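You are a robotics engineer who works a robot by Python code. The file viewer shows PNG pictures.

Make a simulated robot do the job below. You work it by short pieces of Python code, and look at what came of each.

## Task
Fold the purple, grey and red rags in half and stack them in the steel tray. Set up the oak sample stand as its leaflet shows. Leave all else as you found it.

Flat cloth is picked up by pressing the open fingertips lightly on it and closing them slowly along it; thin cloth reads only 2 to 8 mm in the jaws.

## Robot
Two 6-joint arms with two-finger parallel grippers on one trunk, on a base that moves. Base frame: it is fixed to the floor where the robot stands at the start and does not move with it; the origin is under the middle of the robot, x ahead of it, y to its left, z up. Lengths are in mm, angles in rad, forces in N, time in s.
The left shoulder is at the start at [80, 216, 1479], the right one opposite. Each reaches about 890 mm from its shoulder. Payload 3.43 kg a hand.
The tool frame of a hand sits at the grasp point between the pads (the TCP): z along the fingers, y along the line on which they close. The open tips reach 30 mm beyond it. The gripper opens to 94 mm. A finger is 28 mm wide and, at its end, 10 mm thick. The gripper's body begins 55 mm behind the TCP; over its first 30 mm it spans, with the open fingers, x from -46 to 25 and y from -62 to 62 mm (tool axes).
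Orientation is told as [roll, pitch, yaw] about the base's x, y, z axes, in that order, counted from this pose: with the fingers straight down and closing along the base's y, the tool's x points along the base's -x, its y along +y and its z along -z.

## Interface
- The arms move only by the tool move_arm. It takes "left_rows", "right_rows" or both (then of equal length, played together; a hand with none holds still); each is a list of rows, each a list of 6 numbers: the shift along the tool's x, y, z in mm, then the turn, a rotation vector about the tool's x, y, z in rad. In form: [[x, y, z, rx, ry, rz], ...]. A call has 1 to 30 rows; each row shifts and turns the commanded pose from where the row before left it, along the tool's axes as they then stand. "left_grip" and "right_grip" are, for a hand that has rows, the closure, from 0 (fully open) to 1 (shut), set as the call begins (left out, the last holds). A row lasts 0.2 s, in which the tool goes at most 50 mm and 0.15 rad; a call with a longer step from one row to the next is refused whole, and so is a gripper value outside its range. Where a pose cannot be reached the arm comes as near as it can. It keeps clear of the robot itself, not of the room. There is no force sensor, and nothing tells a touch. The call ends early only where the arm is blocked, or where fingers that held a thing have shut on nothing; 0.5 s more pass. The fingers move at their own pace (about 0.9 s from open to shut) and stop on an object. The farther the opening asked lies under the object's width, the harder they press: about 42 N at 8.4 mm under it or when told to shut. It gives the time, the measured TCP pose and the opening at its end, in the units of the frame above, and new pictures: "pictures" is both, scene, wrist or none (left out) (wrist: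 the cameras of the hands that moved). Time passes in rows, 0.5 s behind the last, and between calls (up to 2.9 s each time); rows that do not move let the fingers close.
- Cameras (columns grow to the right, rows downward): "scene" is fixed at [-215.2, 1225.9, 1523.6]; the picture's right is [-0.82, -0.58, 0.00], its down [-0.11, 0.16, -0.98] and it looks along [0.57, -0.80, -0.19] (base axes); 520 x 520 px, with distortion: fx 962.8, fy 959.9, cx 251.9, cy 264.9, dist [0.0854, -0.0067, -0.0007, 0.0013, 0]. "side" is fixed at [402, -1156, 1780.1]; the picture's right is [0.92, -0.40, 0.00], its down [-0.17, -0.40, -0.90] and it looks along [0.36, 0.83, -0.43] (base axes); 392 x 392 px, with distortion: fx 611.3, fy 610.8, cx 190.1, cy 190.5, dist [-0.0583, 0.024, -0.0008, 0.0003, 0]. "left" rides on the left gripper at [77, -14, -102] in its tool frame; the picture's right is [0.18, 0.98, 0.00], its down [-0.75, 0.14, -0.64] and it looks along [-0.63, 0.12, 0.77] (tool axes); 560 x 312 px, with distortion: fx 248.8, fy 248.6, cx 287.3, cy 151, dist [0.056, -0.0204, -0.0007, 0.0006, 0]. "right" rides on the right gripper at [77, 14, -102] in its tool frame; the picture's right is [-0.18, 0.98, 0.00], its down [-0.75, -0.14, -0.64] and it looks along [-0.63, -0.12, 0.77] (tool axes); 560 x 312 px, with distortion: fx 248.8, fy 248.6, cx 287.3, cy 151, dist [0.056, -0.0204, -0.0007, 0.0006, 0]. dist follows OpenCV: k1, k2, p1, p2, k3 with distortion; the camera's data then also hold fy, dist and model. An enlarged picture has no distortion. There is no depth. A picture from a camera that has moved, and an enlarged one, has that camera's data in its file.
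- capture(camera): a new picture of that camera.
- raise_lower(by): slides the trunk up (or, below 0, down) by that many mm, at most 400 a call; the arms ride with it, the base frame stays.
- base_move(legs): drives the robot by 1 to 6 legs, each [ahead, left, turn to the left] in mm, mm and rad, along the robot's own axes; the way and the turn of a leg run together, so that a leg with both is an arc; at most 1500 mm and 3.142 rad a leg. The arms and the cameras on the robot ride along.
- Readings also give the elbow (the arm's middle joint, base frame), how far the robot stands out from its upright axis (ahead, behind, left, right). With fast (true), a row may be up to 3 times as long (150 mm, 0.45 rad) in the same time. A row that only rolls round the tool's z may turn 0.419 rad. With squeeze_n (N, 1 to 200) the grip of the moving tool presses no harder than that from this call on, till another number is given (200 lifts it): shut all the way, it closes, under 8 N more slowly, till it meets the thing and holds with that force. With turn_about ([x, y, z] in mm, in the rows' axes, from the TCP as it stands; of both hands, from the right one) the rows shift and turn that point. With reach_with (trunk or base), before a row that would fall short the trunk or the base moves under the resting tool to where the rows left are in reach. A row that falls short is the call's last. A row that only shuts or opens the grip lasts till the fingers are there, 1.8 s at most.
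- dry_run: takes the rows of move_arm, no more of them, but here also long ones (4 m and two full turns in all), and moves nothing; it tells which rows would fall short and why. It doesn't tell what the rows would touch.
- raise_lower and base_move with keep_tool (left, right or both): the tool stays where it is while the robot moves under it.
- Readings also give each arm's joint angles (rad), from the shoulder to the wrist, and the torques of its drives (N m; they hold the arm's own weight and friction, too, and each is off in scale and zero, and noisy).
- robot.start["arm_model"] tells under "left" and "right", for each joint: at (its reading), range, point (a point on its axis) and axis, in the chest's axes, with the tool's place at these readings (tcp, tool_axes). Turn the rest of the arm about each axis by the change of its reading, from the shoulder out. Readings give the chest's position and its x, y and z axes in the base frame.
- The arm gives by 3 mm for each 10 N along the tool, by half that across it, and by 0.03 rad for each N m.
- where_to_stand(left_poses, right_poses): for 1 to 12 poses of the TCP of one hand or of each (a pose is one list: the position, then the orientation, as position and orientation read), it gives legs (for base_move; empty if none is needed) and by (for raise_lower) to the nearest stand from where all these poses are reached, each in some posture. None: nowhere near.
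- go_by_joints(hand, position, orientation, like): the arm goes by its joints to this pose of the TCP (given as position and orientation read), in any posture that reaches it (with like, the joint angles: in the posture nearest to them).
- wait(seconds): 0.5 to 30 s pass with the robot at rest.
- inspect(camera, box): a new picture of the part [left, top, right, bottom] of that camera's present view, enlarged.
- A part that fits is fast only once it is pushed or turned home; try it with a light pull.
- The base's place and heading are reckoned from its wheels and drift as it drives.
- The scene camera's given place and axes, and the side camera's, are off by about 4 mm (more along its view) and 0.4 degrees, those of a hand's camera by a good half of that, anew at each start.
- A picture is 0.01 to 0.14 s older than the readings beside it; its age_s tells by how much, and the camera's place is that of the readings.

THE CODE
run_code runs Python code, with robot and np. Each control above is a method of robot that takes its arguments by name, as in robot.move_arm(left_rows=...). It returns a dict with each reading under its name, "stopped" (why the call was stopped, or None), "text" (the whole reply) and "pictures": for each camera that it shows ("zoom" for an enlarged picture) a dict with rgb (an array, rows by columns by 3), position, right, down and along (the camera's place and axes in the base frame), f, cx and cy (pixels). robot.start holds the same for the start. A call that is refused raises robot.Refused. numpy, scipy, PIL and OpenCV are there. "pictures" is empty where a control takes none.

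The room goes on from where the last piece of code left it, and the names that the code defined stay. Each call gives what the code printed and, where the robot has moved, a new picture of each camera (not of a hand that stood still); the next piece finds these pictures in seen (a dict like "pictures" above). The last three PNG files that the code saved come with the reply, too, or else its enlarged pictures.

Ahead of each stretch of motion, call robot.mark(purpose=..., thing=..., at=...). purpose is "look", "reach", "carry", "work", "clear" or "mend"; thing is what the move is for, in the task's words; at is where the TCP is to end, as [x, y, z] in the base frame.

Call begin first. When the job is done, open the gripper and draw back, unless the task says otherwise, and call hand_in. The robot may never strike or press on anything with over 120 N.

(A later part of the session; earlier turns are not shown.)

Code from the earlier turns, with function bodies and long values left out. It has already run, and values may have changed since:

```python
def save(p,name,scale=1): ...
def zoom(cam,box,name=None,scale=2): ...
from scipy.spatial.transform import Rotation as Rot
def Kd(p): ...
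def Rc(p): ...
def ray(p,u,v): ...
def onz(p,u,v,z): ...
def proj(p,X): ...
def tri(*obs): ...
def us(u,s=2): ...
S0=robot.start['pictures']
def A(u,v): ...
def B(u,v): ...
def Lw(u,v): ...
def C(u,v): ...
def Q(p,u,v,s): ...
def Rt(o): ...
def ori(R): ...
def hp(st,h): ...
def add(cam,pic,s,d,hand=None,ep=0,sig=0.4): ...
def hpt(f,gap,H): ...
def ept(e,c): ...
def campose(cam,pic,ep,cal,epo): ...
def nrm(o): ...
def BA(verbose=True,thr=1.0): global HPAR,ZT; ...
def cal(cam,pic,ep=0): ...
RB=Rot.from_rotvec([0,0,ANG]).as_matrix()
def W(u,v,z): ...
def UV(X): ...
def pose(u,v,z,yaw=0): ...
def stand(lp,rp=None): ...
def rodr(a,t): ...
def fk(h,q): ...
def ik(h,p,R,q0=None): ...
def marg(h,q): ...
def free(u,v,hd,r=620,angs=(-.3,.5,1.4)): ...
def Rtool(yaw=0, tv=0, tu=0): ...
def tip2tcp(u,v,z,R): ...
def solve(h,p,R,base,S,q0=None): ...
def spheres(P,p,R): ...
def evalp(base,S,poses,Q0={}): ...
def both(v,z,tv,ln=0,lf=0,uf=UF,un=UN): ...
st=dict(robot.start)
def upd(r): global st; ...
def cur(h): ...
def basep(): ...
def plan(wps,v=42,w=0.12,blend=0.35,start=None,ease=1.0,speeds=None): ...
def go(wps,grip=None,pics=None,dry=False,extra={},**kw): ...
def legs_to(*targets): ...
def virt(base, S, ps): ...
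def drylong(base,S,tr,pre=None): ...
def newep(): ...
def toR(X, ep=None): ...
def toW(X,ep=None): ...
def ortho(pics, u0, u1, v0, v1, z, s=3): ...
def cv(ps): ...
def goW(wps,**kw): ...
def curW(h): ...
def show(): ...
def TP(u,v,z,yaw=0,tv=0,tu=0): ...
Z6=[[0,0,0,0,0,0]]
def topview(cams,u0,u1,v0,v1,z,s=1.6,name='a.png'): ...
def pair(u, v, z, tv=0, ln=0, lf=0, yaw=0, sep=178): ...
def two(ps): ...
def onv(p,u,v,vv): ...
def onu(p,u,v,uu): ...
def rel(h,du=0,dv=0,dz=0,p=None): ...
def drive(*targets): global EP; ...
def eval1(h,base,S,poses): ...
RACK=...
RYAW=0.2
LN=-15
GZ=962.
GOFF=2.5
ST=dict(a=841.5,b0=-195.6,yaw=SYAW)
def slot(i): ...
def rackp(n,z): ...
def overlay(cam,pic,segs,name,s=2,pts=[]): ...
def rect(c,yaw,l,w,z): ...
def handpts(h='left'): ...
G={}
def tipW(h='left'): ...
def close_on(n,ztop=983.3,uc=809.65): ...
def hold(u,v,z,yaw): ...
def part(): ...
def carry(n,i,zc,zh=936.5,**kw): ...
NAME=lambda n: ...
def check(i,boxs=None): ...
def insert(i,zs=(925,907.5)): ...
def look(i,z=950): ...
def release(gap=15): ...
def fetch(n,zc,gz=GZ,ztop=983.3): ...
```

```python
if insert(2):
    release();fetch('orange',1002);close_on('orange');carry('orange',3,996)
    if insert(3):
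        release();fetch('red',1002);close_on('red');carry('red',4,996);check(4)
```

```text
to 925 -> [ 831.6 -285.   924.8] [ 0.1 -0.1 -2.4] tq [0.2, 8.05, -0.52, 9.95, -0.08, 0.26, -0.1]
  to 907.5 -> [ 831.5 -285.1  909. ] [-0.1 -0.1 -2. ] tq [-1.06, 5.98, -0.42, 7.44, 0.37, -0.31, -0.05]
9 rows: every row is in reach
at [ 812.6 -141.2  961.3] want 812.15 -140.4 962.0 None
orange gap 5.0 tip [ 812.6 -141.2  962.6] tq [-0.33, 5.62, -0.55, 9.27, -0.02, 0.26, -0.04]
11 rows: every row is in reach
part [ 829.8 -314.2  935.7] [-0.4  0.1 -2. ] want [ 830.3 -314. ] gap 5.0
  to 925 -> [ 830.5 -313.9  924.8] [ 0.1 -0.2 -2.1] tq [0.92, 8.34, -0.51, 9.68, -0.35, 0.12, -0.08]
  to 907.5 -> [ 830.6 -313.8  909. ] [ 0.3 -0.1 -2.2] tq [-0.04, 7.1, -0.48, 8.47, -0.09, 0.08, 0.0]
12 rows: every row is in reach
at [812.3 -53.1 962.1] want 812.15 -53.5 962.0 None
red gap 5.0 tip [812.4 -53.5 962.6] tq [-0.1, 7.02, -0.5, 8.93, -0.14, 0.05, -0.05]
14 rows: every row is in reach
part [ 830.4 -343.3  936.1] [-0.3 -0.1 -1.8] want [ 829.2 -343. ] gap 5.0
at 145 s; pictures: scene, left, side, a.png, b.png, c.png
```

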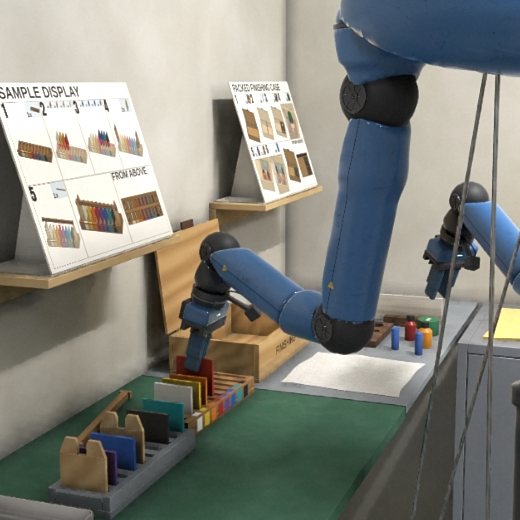

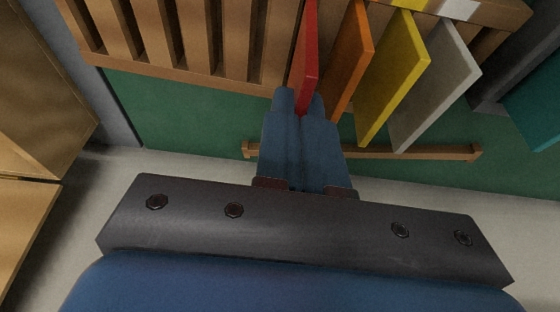

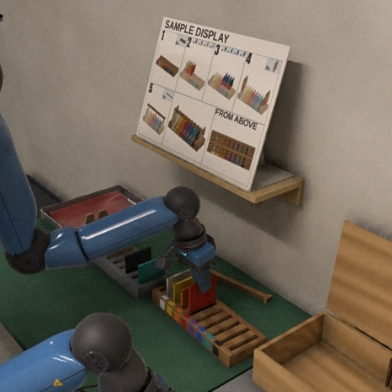

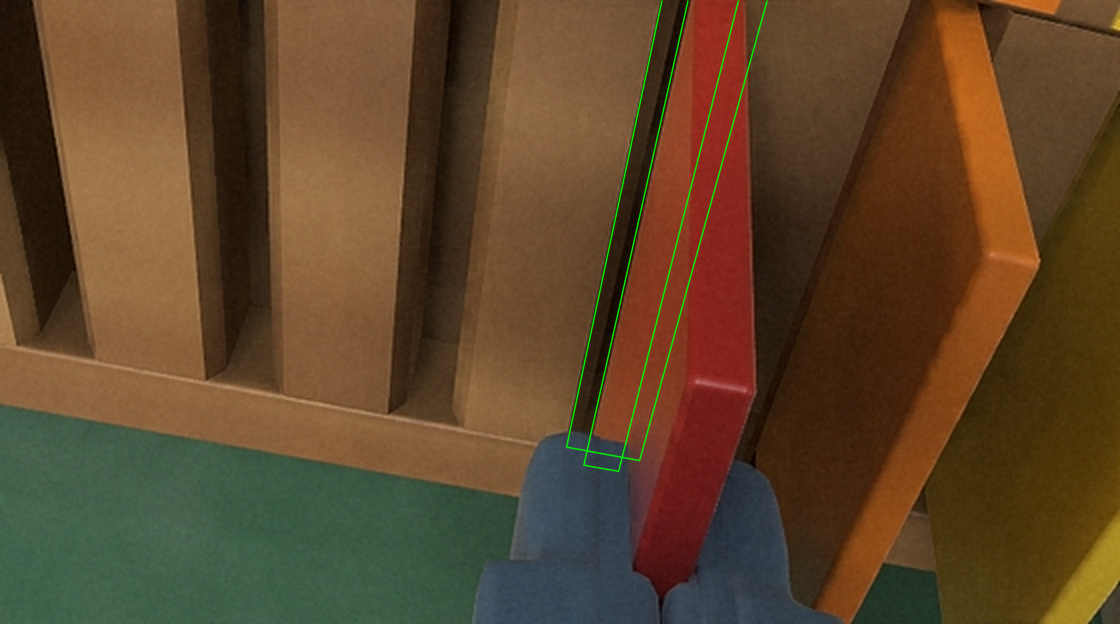

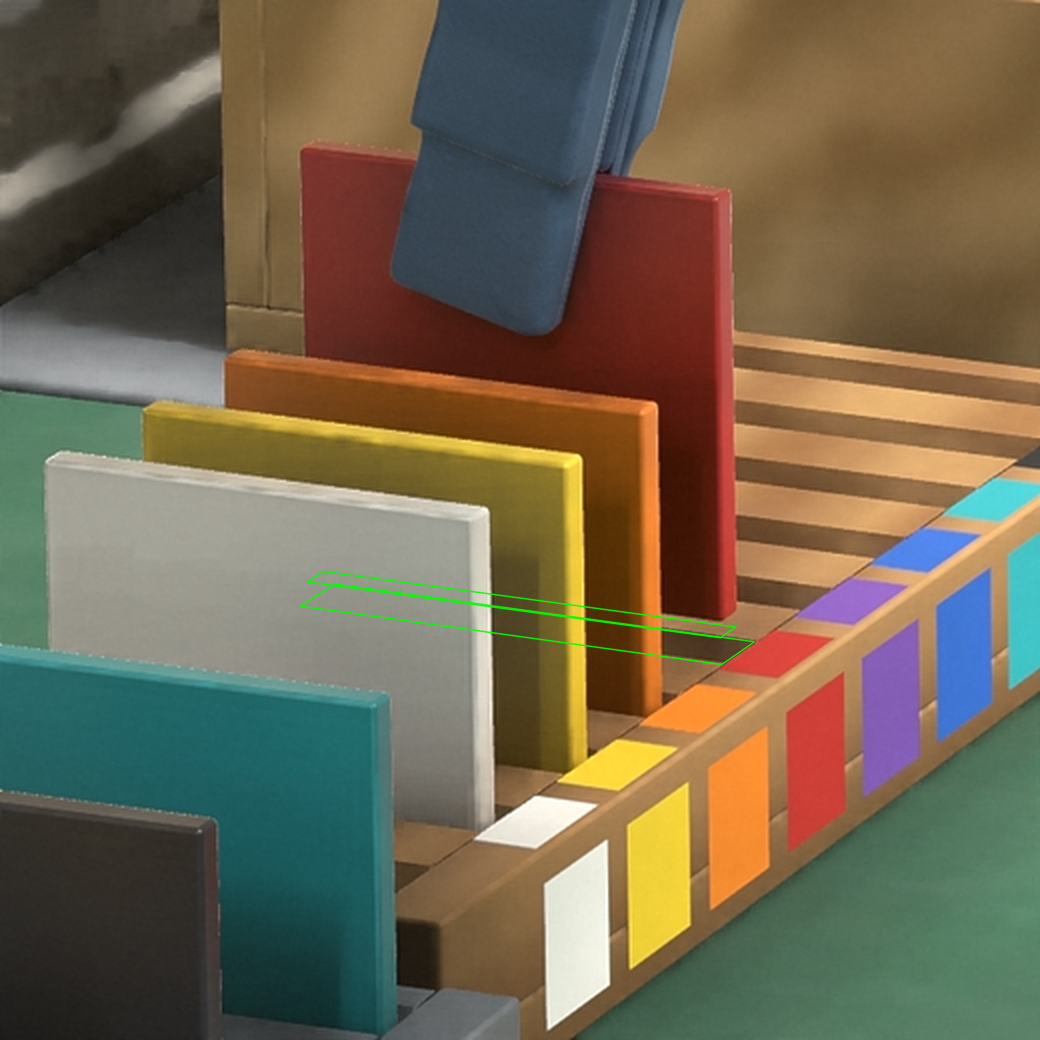

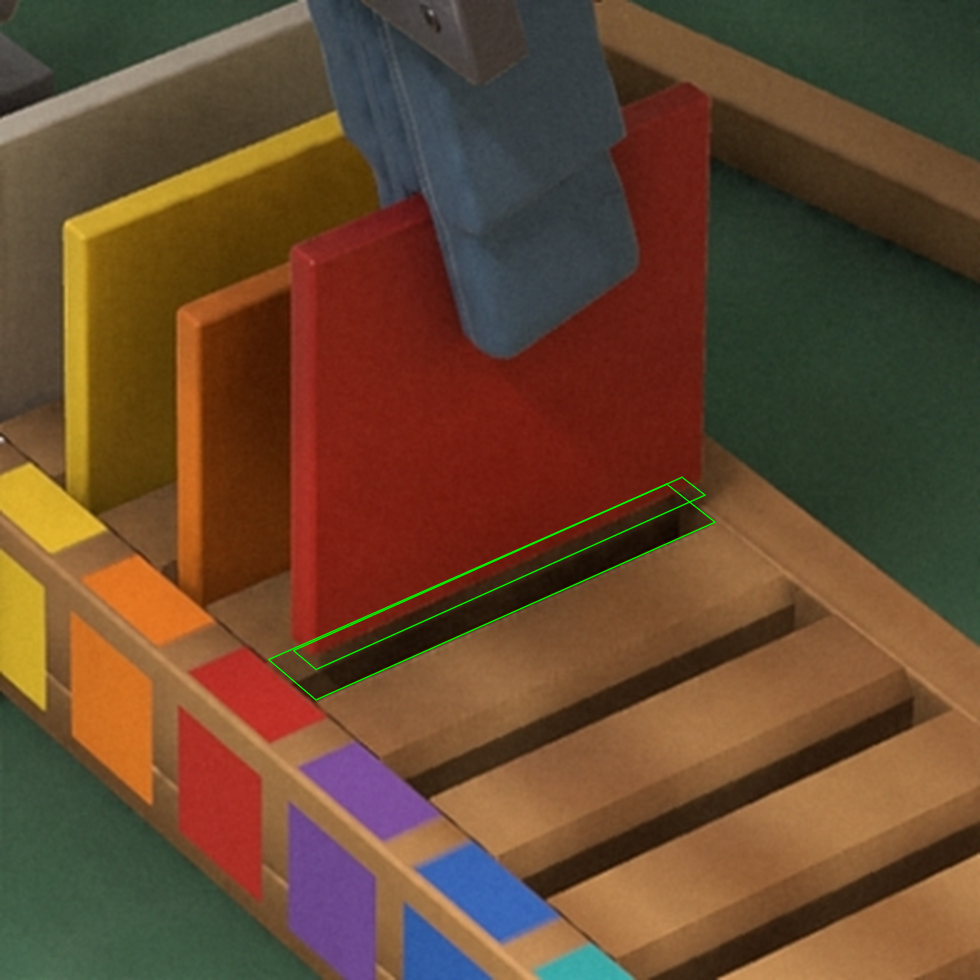

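```python
if insert(4):
    release();fetch('purple',1026);close_on('purple');carry('purple',5,1022)
    if insert(5):
        release();fetch('blue',1028);close_on('blue');carry('blue',6,1023);check(6)
```

```text
to 925 -> [ 829.7 -342.6  924.9] [ 0.1  0.1 -2.3] tq [0.16, 10.1, -0.47, 9.58, -0.3, 0.19, -0.11]
  to 907.5 -> [ 829.4 -342.6  909.1] [ 0.3 -0.3 -2.4] tq [-0.15, 8.02, -0.56, 7.51, -0.02, 0.07, -0.08]
17 rows: every row is in reach
at [811.5  62.8 960.9] want 812.15 62.4 962.0 None
purple gap 8.2 tip [811.7  62.9 960.5] tq [-0.26, 9.65, -0.41, 9.68, 0.17, 0.11, -0.07]
19 rows: every row is in reach
part [ 828.4 -372.4  935.3] [ 0.2  0.1 -2.1] want [ 828.1 -371.9] gap 7.9
  to 925 -> [ 827.8 -371.5  925. ] [ 0.2  0.1 -2.1] tq [-0.43, 10.26, -0.42, 9.52, -0.25, 0.22, -0.04]
  to 907.5 -> [ 828.2 -371.8  908.9] [-0.3 -0.1 -2.1] tq [0.24, 8.9, -0.46, 7.71, 0.0, -0.02, -0.09]
17 rows: every row is in reach
at [812.9   4.6 963.2] want 812.15 4.5 962.0 None
blue gap 4.8 tip [812.9   4.5 962.9] tq [-0.21, 8.6, -0.52, 9.57, 0.09, 0.17, -0.08]
19 rows: every row is in reach
part [ 828.3 -401.2  934.8] [ 0.  -0.1 -1.8] want [ 827.  -400.9] gap 4.8
at 168 s; pictures: scene, left, side, a.png, b.png, c.png
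```

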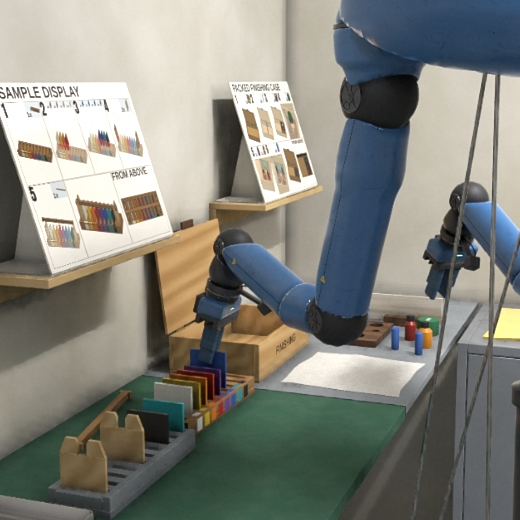

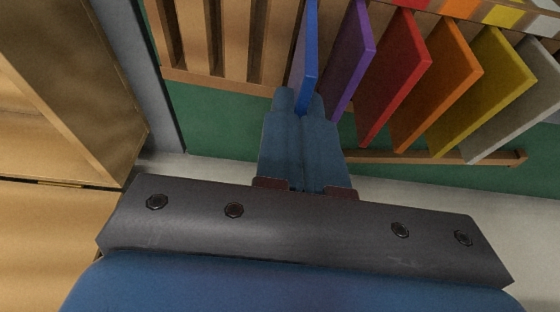

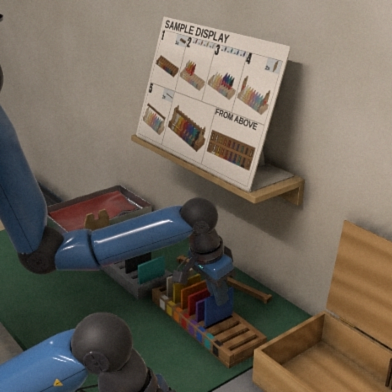

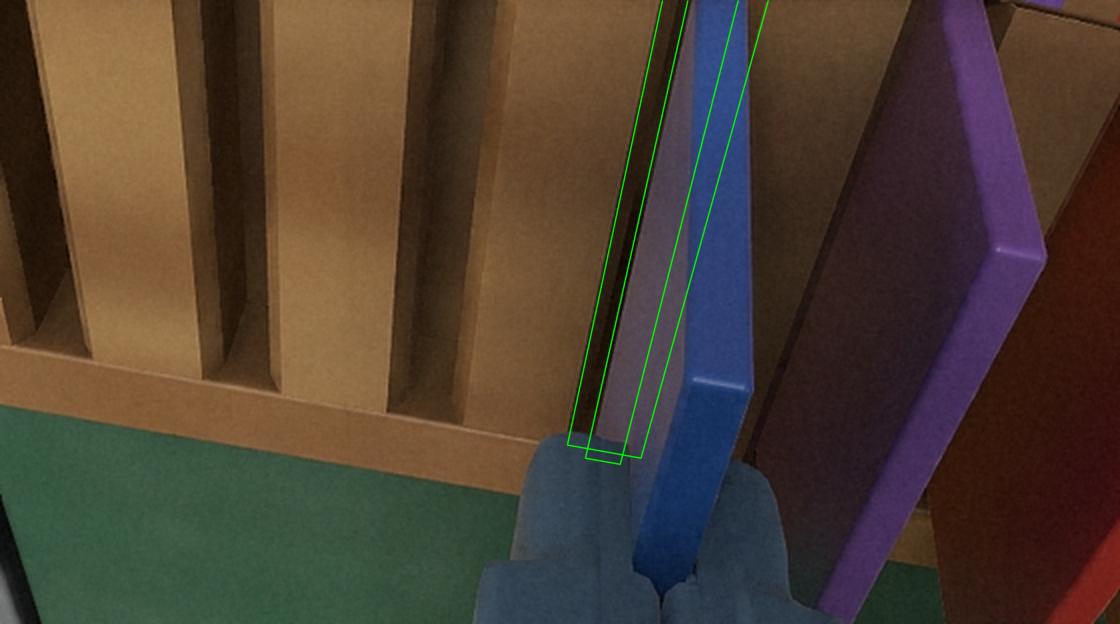

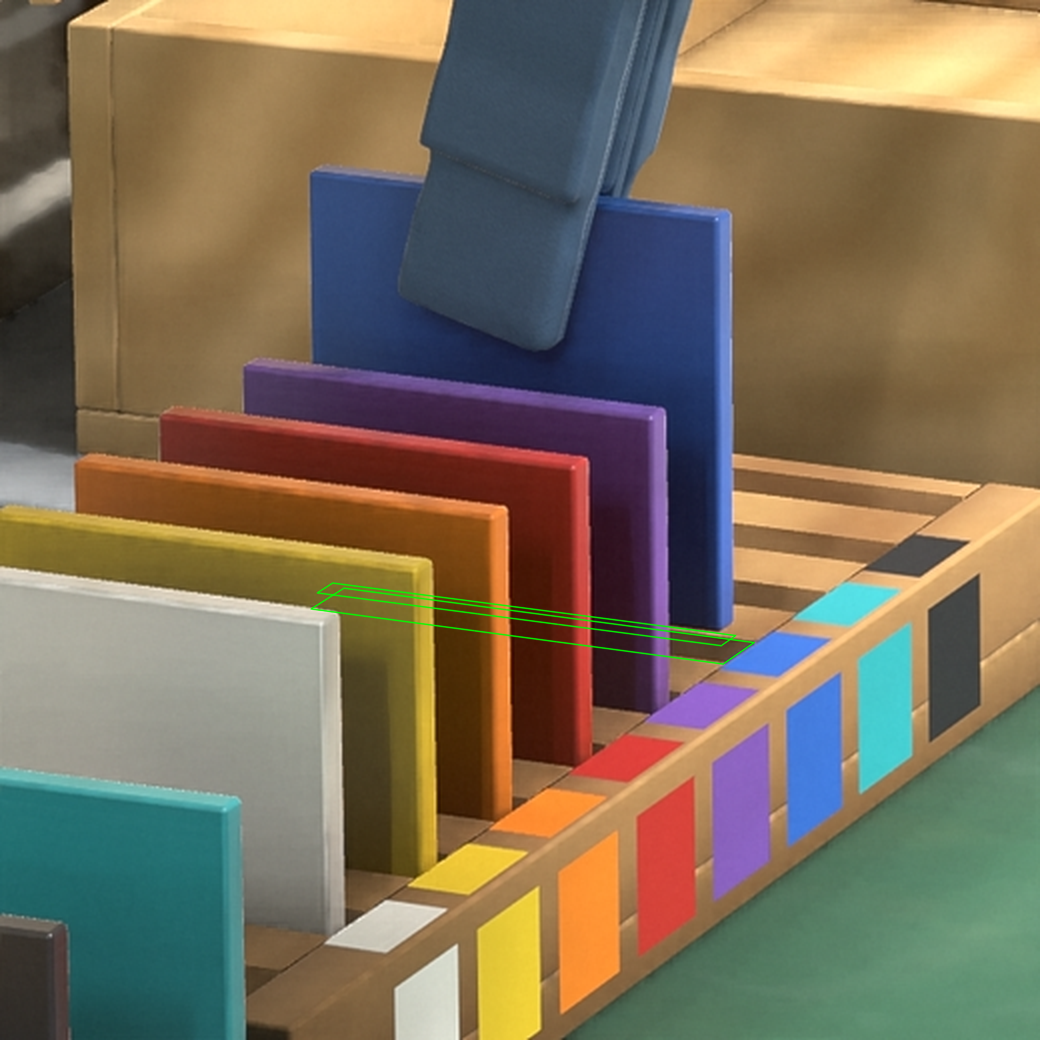

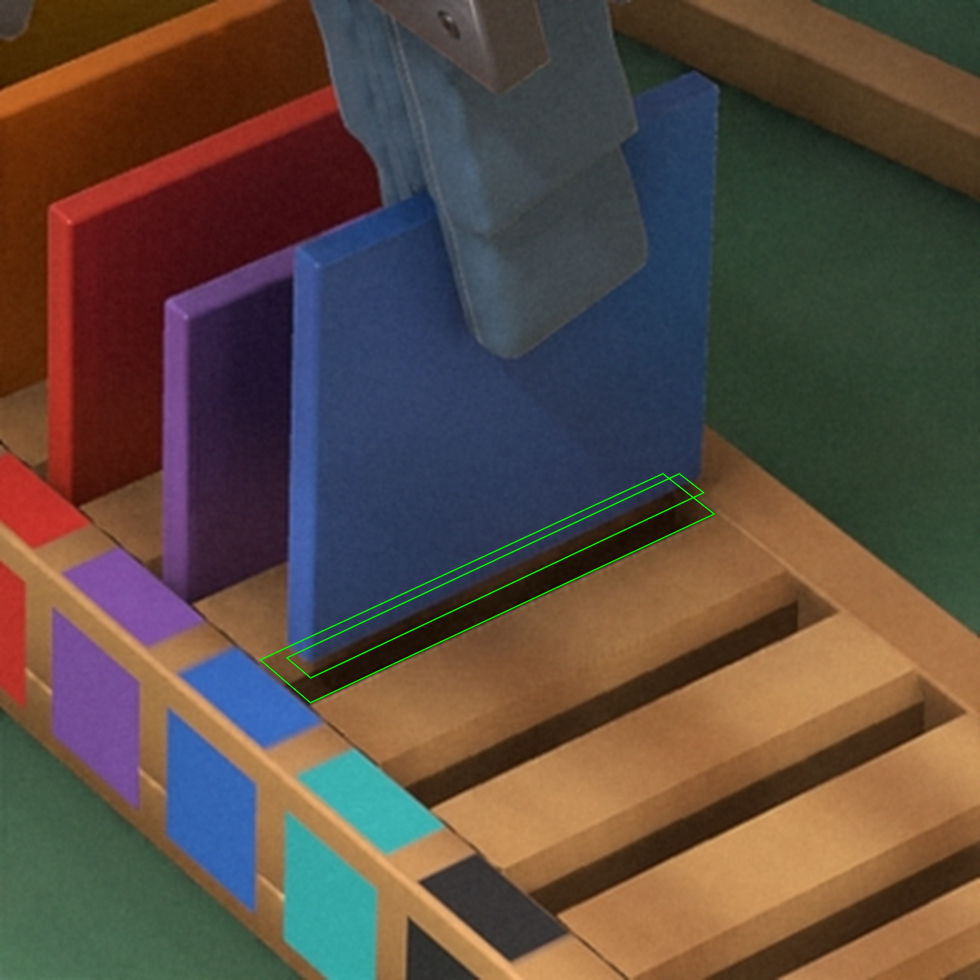

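```python
if insert(6):
    release();fetch('teal',1002,963);close_on('teal');carry('teal',7,996)
    if insert(7):
        release();fetch('black',1002,963);close_on('black');carry('black',8,996);check(8)
```

```text
to 925 -> [ 826.7 -401.   925.6] [ 0.   0.1 -2.5] tq [0.06, 10.45, -0.5, 9.87, -0.26, 0.21, -0.08]
  to 907.5 -> [ 826.7 -401.2  909.1] [-0.2 -0.  -2. ] tq [0.66, 9.27, -0.47, 7.73, -0.38, -0.11, -0.05]
11 rows: every row is in reach
at [ 812.1 -169.7  963.2] want 812.15 -169.4 963 None
teal gap 5.0 tip [ 812.3 -170.   962.9] tq [-0.21, 6.75, -0.36, 9.48, -0.06, 0.21, -0.07]
13 rows: every row is in reach
part [ 826.2 -430.1  936.7] [-0.1 -0.2 -2.1] want [ 826.  -429.9] gap 4.8
  to 925 -> [ 825.9 -430.3  925.8] [-0.2 -0.2 -2.2] tq [0.68, 10.83, -0.5, 9.42, -0.35, -0.01, -0.09]
  to 907.5 -> [ 824.9 -430.1  909.1] [-0.1  0.2 -2.3] tq [0.04, 9.89, -0.48, 8.06, -0.33, 0.07, -0.05]
13 rows: every row is in reach
at [ 810.8 -111.6  961.7] want 812.15 -111.5 963 None
black gap 5.0 tip [ 810.8 -111.7  962.6] tq [-0.04, 5.81, -0.48, 8.96, -0.02, 0.1, -0.08]
15 rows: every row is in reach
part [ 825.4 -459.5  937. ] [-0.4 -0.2 -1.9] want [ 824.9 -458.9] gap 5.0
at 188 s; pictures: scene, left, side, a.png, b.png, c.png
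```

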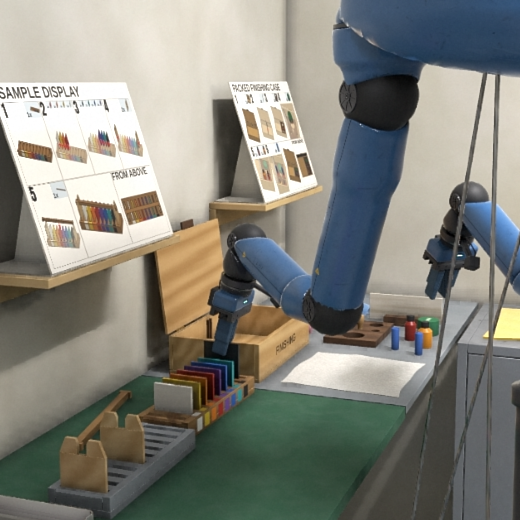

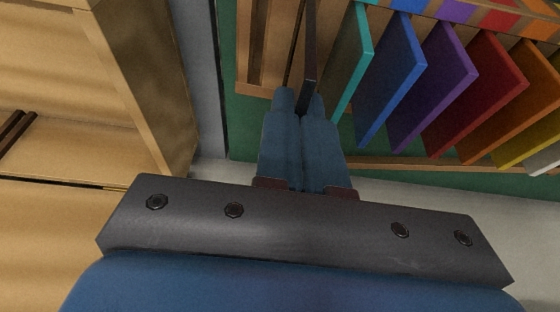

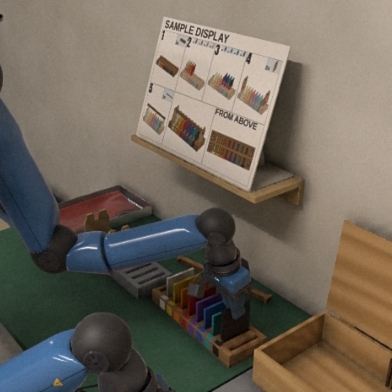

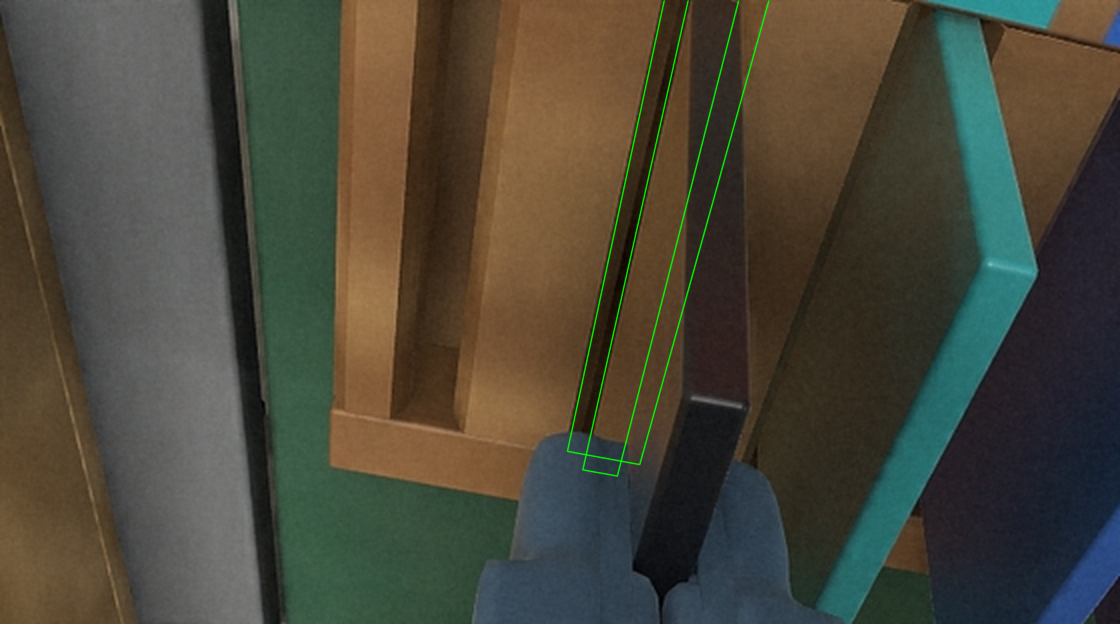

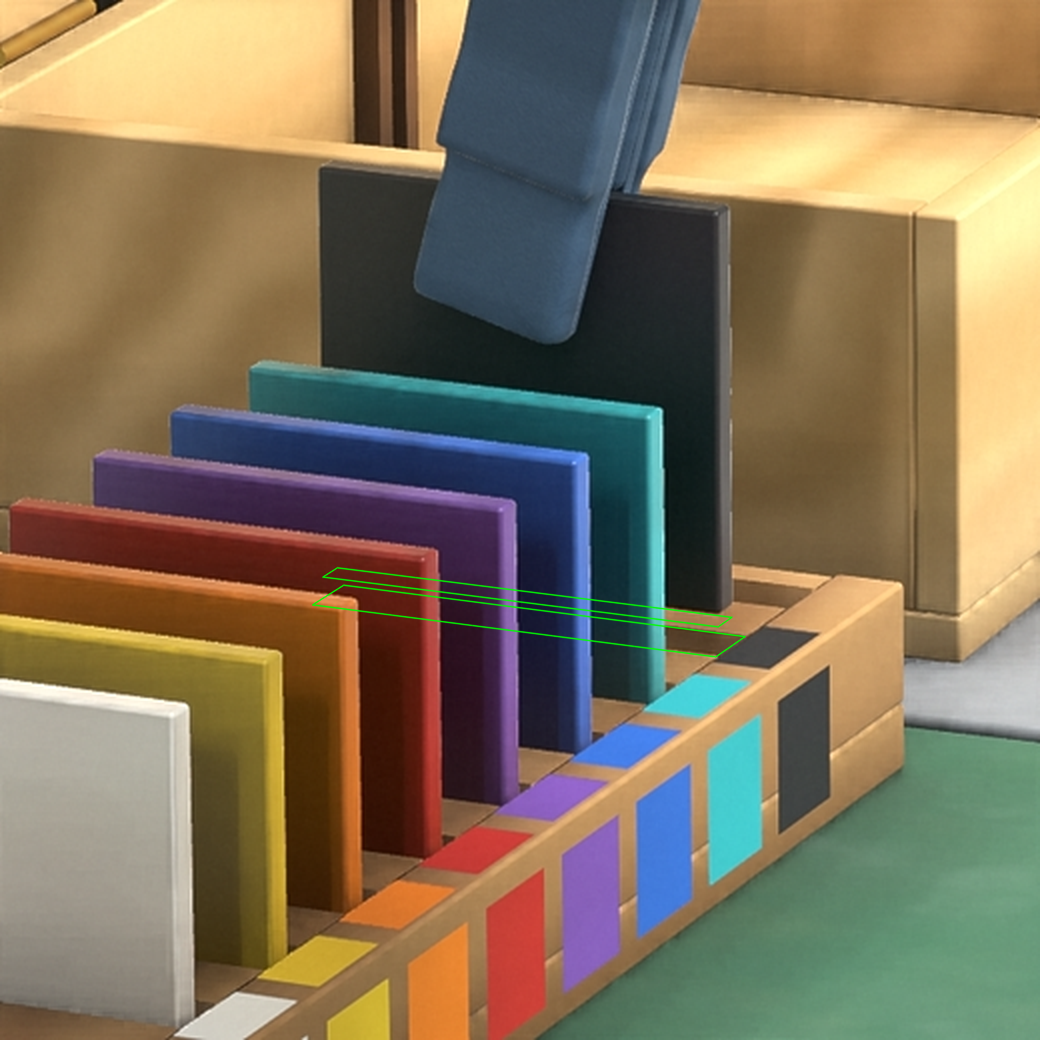

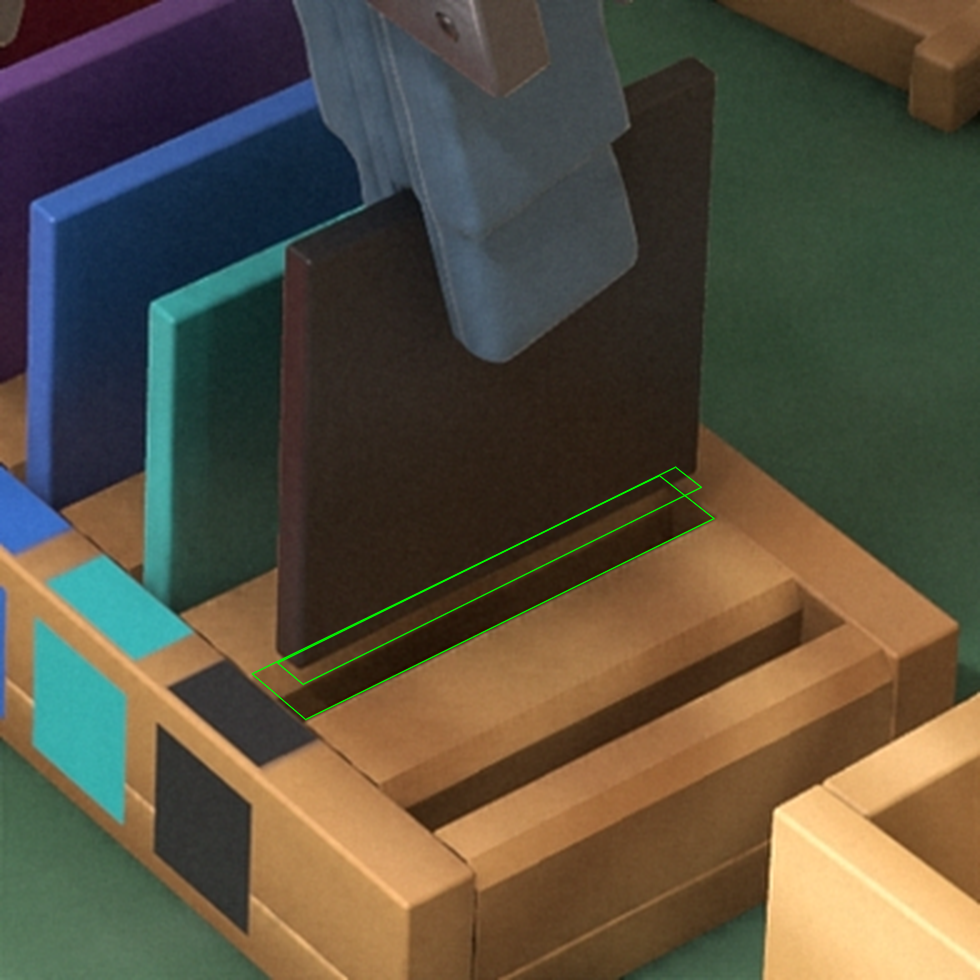

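```python
if insert(8):
    release();fetch('postB',1003,989,1009);close_on('postB',uc=809.45);carry('postB',9,995);check(9)
```

```text
to 925 -> [ 824.4 -458.6  925.2] [ 0.   0.  -2.3] tq [0.91, 12.7, -0.49, 8.95, -0.49, 0.11, -0.14]
  to 907.5 -> [ 825.6 -459.   909. ] [-0.1 -0.1 -2.4] tq [0.16, 10.95, -0.53, 8.2, -0.33, 0.03, -0.06]
16 rows: every row is in reach
at [810.7 -24.7 987.3] want 812.15 -24.5 989 None
postB gap 5.5 tip [810.9 -23.9 988.5] tq [-1.41, 6.79, -0.45, 8.54, 0.31, -0.18, 0.0]
18 rows: every row is in reach
part [ 826.  -489.2  935.5] [ 0.1 -0.3 -1.7] want [ 823.8 -487.8] gap 5.3
at 200 s; pictures: scene, left, side, a.png, b.png, c.png
```

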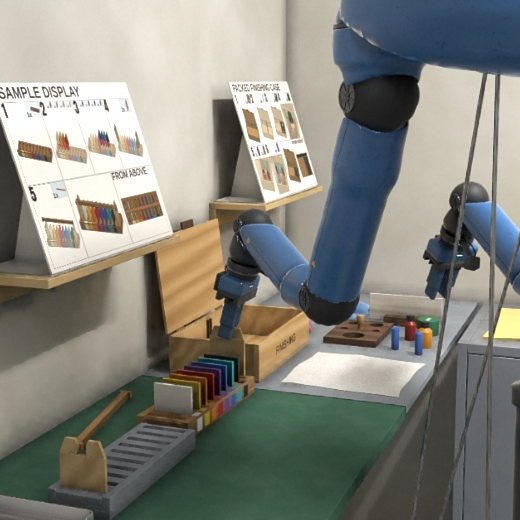

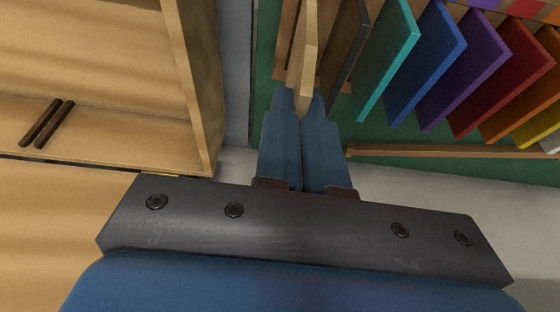

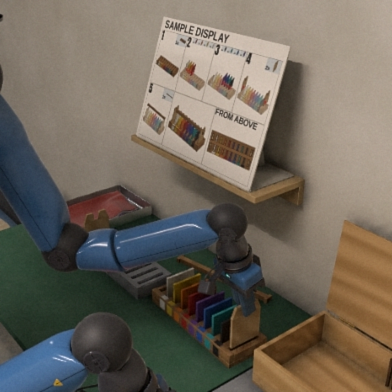

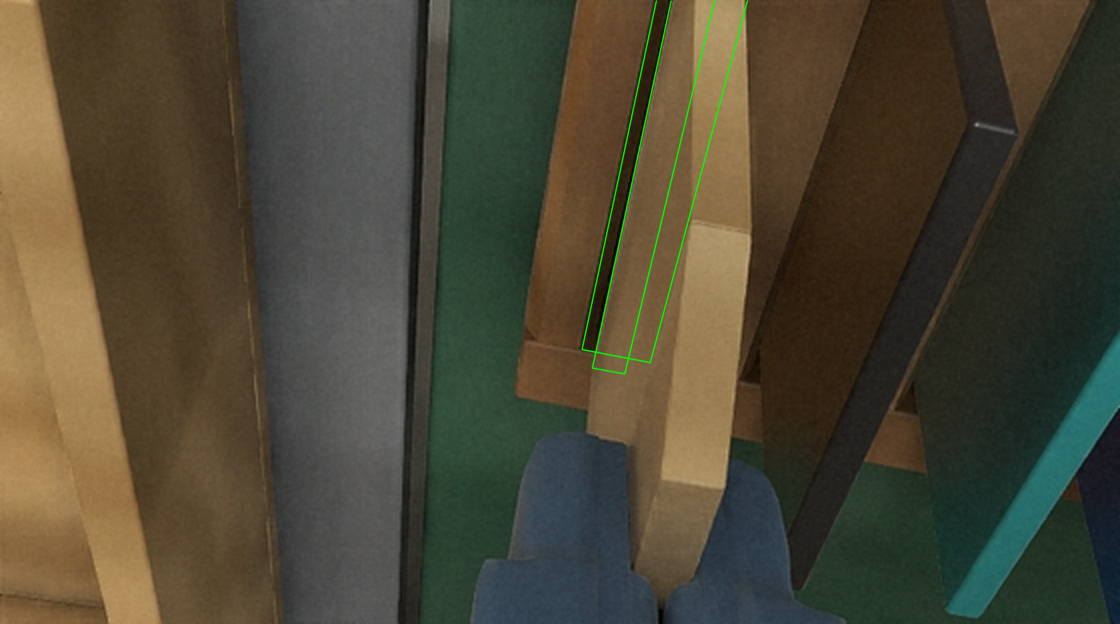

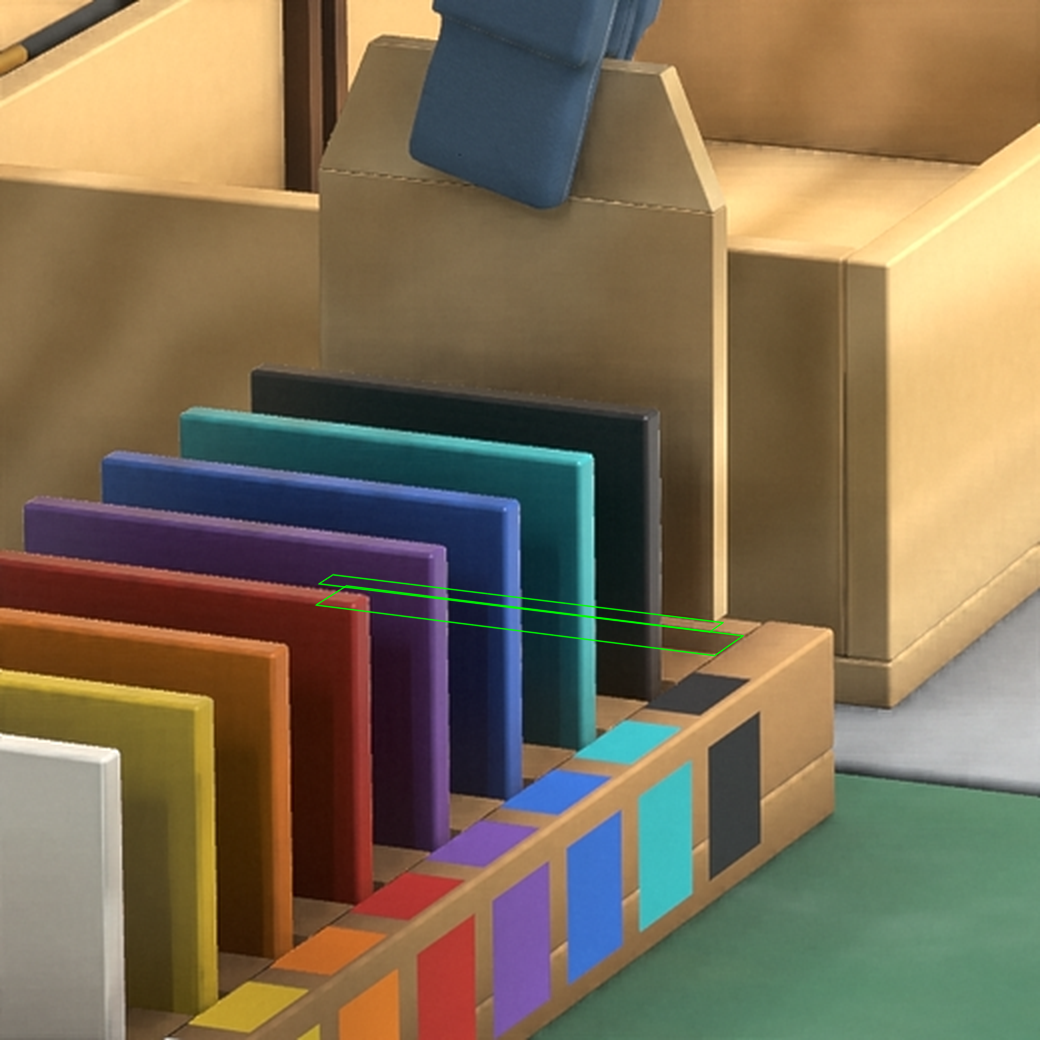

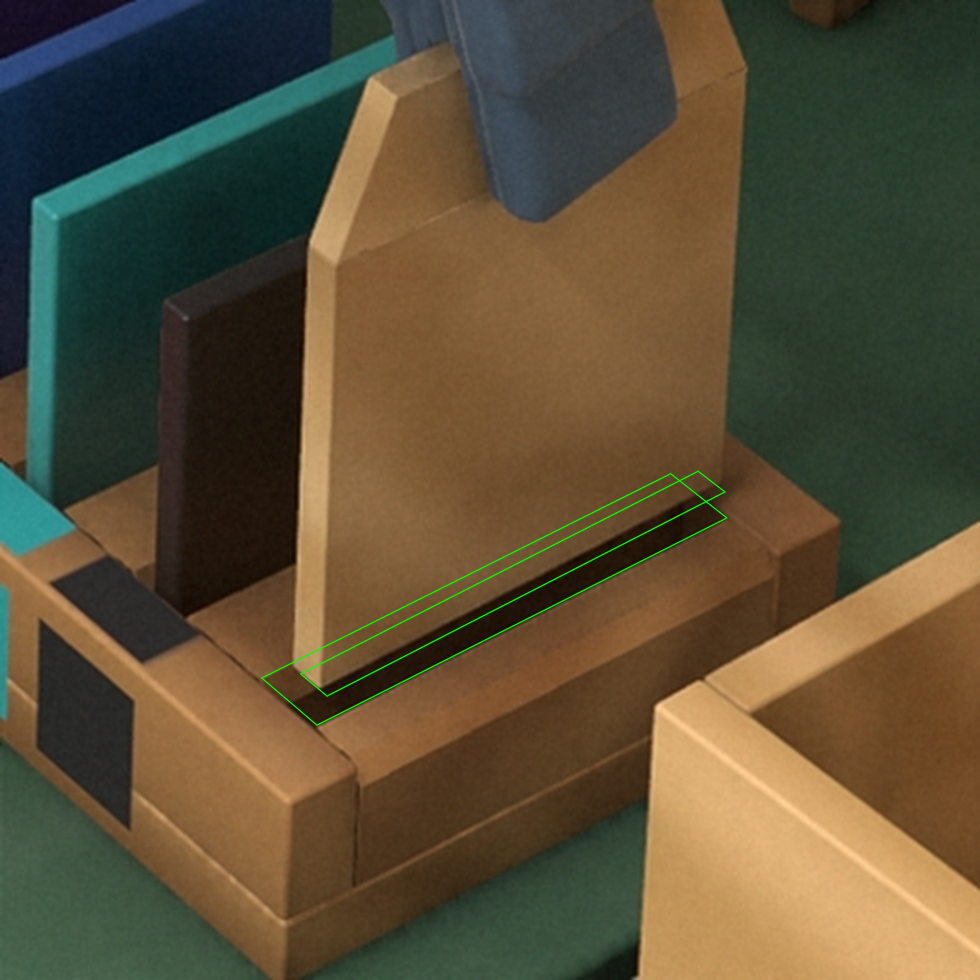

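```python
def insert2(i,du=0,zb=906.5):
    s=slot(i)+[du,0]
    goW({'left':[hold(*s,933.5,ST['yaw']),hold(*s,925,ST['yaw'])]},speeds=[2.5,5],blend=0.1);o,e=part();print('  ->',o,e,'tq',st['left_joint torques'])
    if o[2]>927: print('held up');return False
    goW({'left':[hold(*s,zb,ST['yaw'])]},v=8);o,e=part();print('  ->',o,e,'tq',st['left_joint torques'])
    return o[2]<911
ok=insert2(9,0.6);look(9,960)
```

```text
-> [ 824.  -487.9  925.6] [-0.2  0.2 -2.2] tq [-0.52, 14.13, -0.5, 9.27, -0.37, 0.21, -0.05]
  -> [ 824.4 -487.7  909. ] [-0.1  0.1 -2.2] tq [-0.84, 11.05, -0.44, 7.82, -0.16, 0.2, -0.01]
at 202 s; pictures: scene, left, side, b.png, c.png
```

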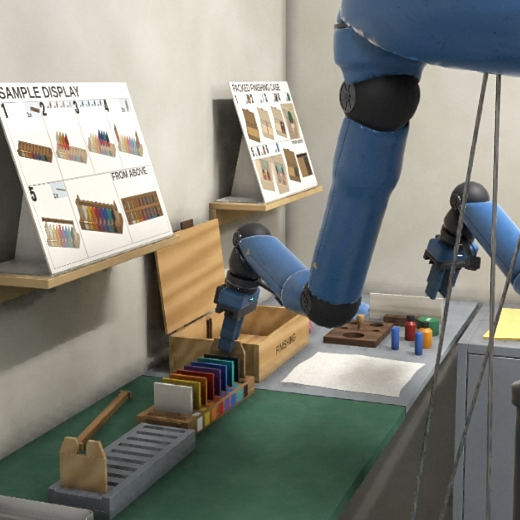

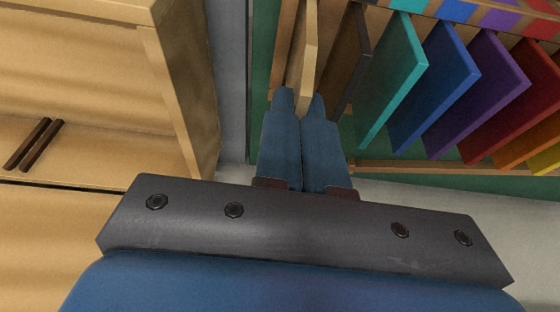

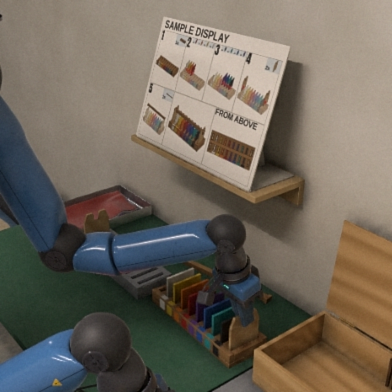

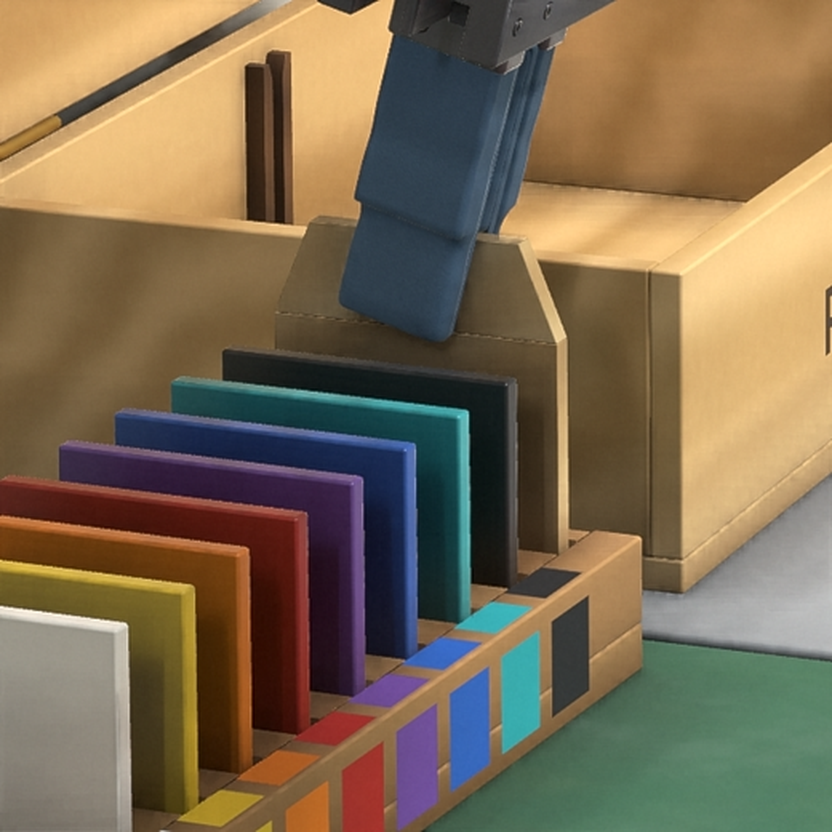

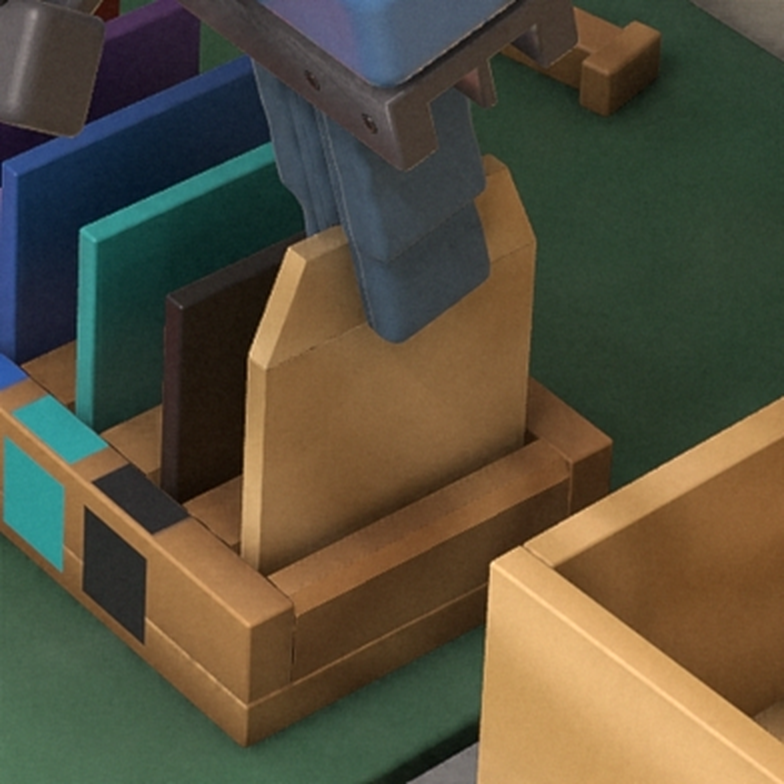

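```python
release();fetch('postA',1026,989,1009);close_on('postA',uc=809.4);carry('postA',0,959);check(0)
```

```text
19 rows: every row is in reach
at [812.7  92.6 990.2] want 812.15 91.4 989 None
postA gap 5.0 tip [812.8  92.3 990.3] tq [-0.28, 11.62, -0.41, 9.33, 0.23, 0.15, -0.03]
12 rows: every row is in reach
part [ 832.8 -227.8  936.8] [-0.2  0.  -2. ] want [ 833.6 -227. ] gap 5.0
at 211 s; pictures: scene, left, side, a.png, b.png, c.png
```

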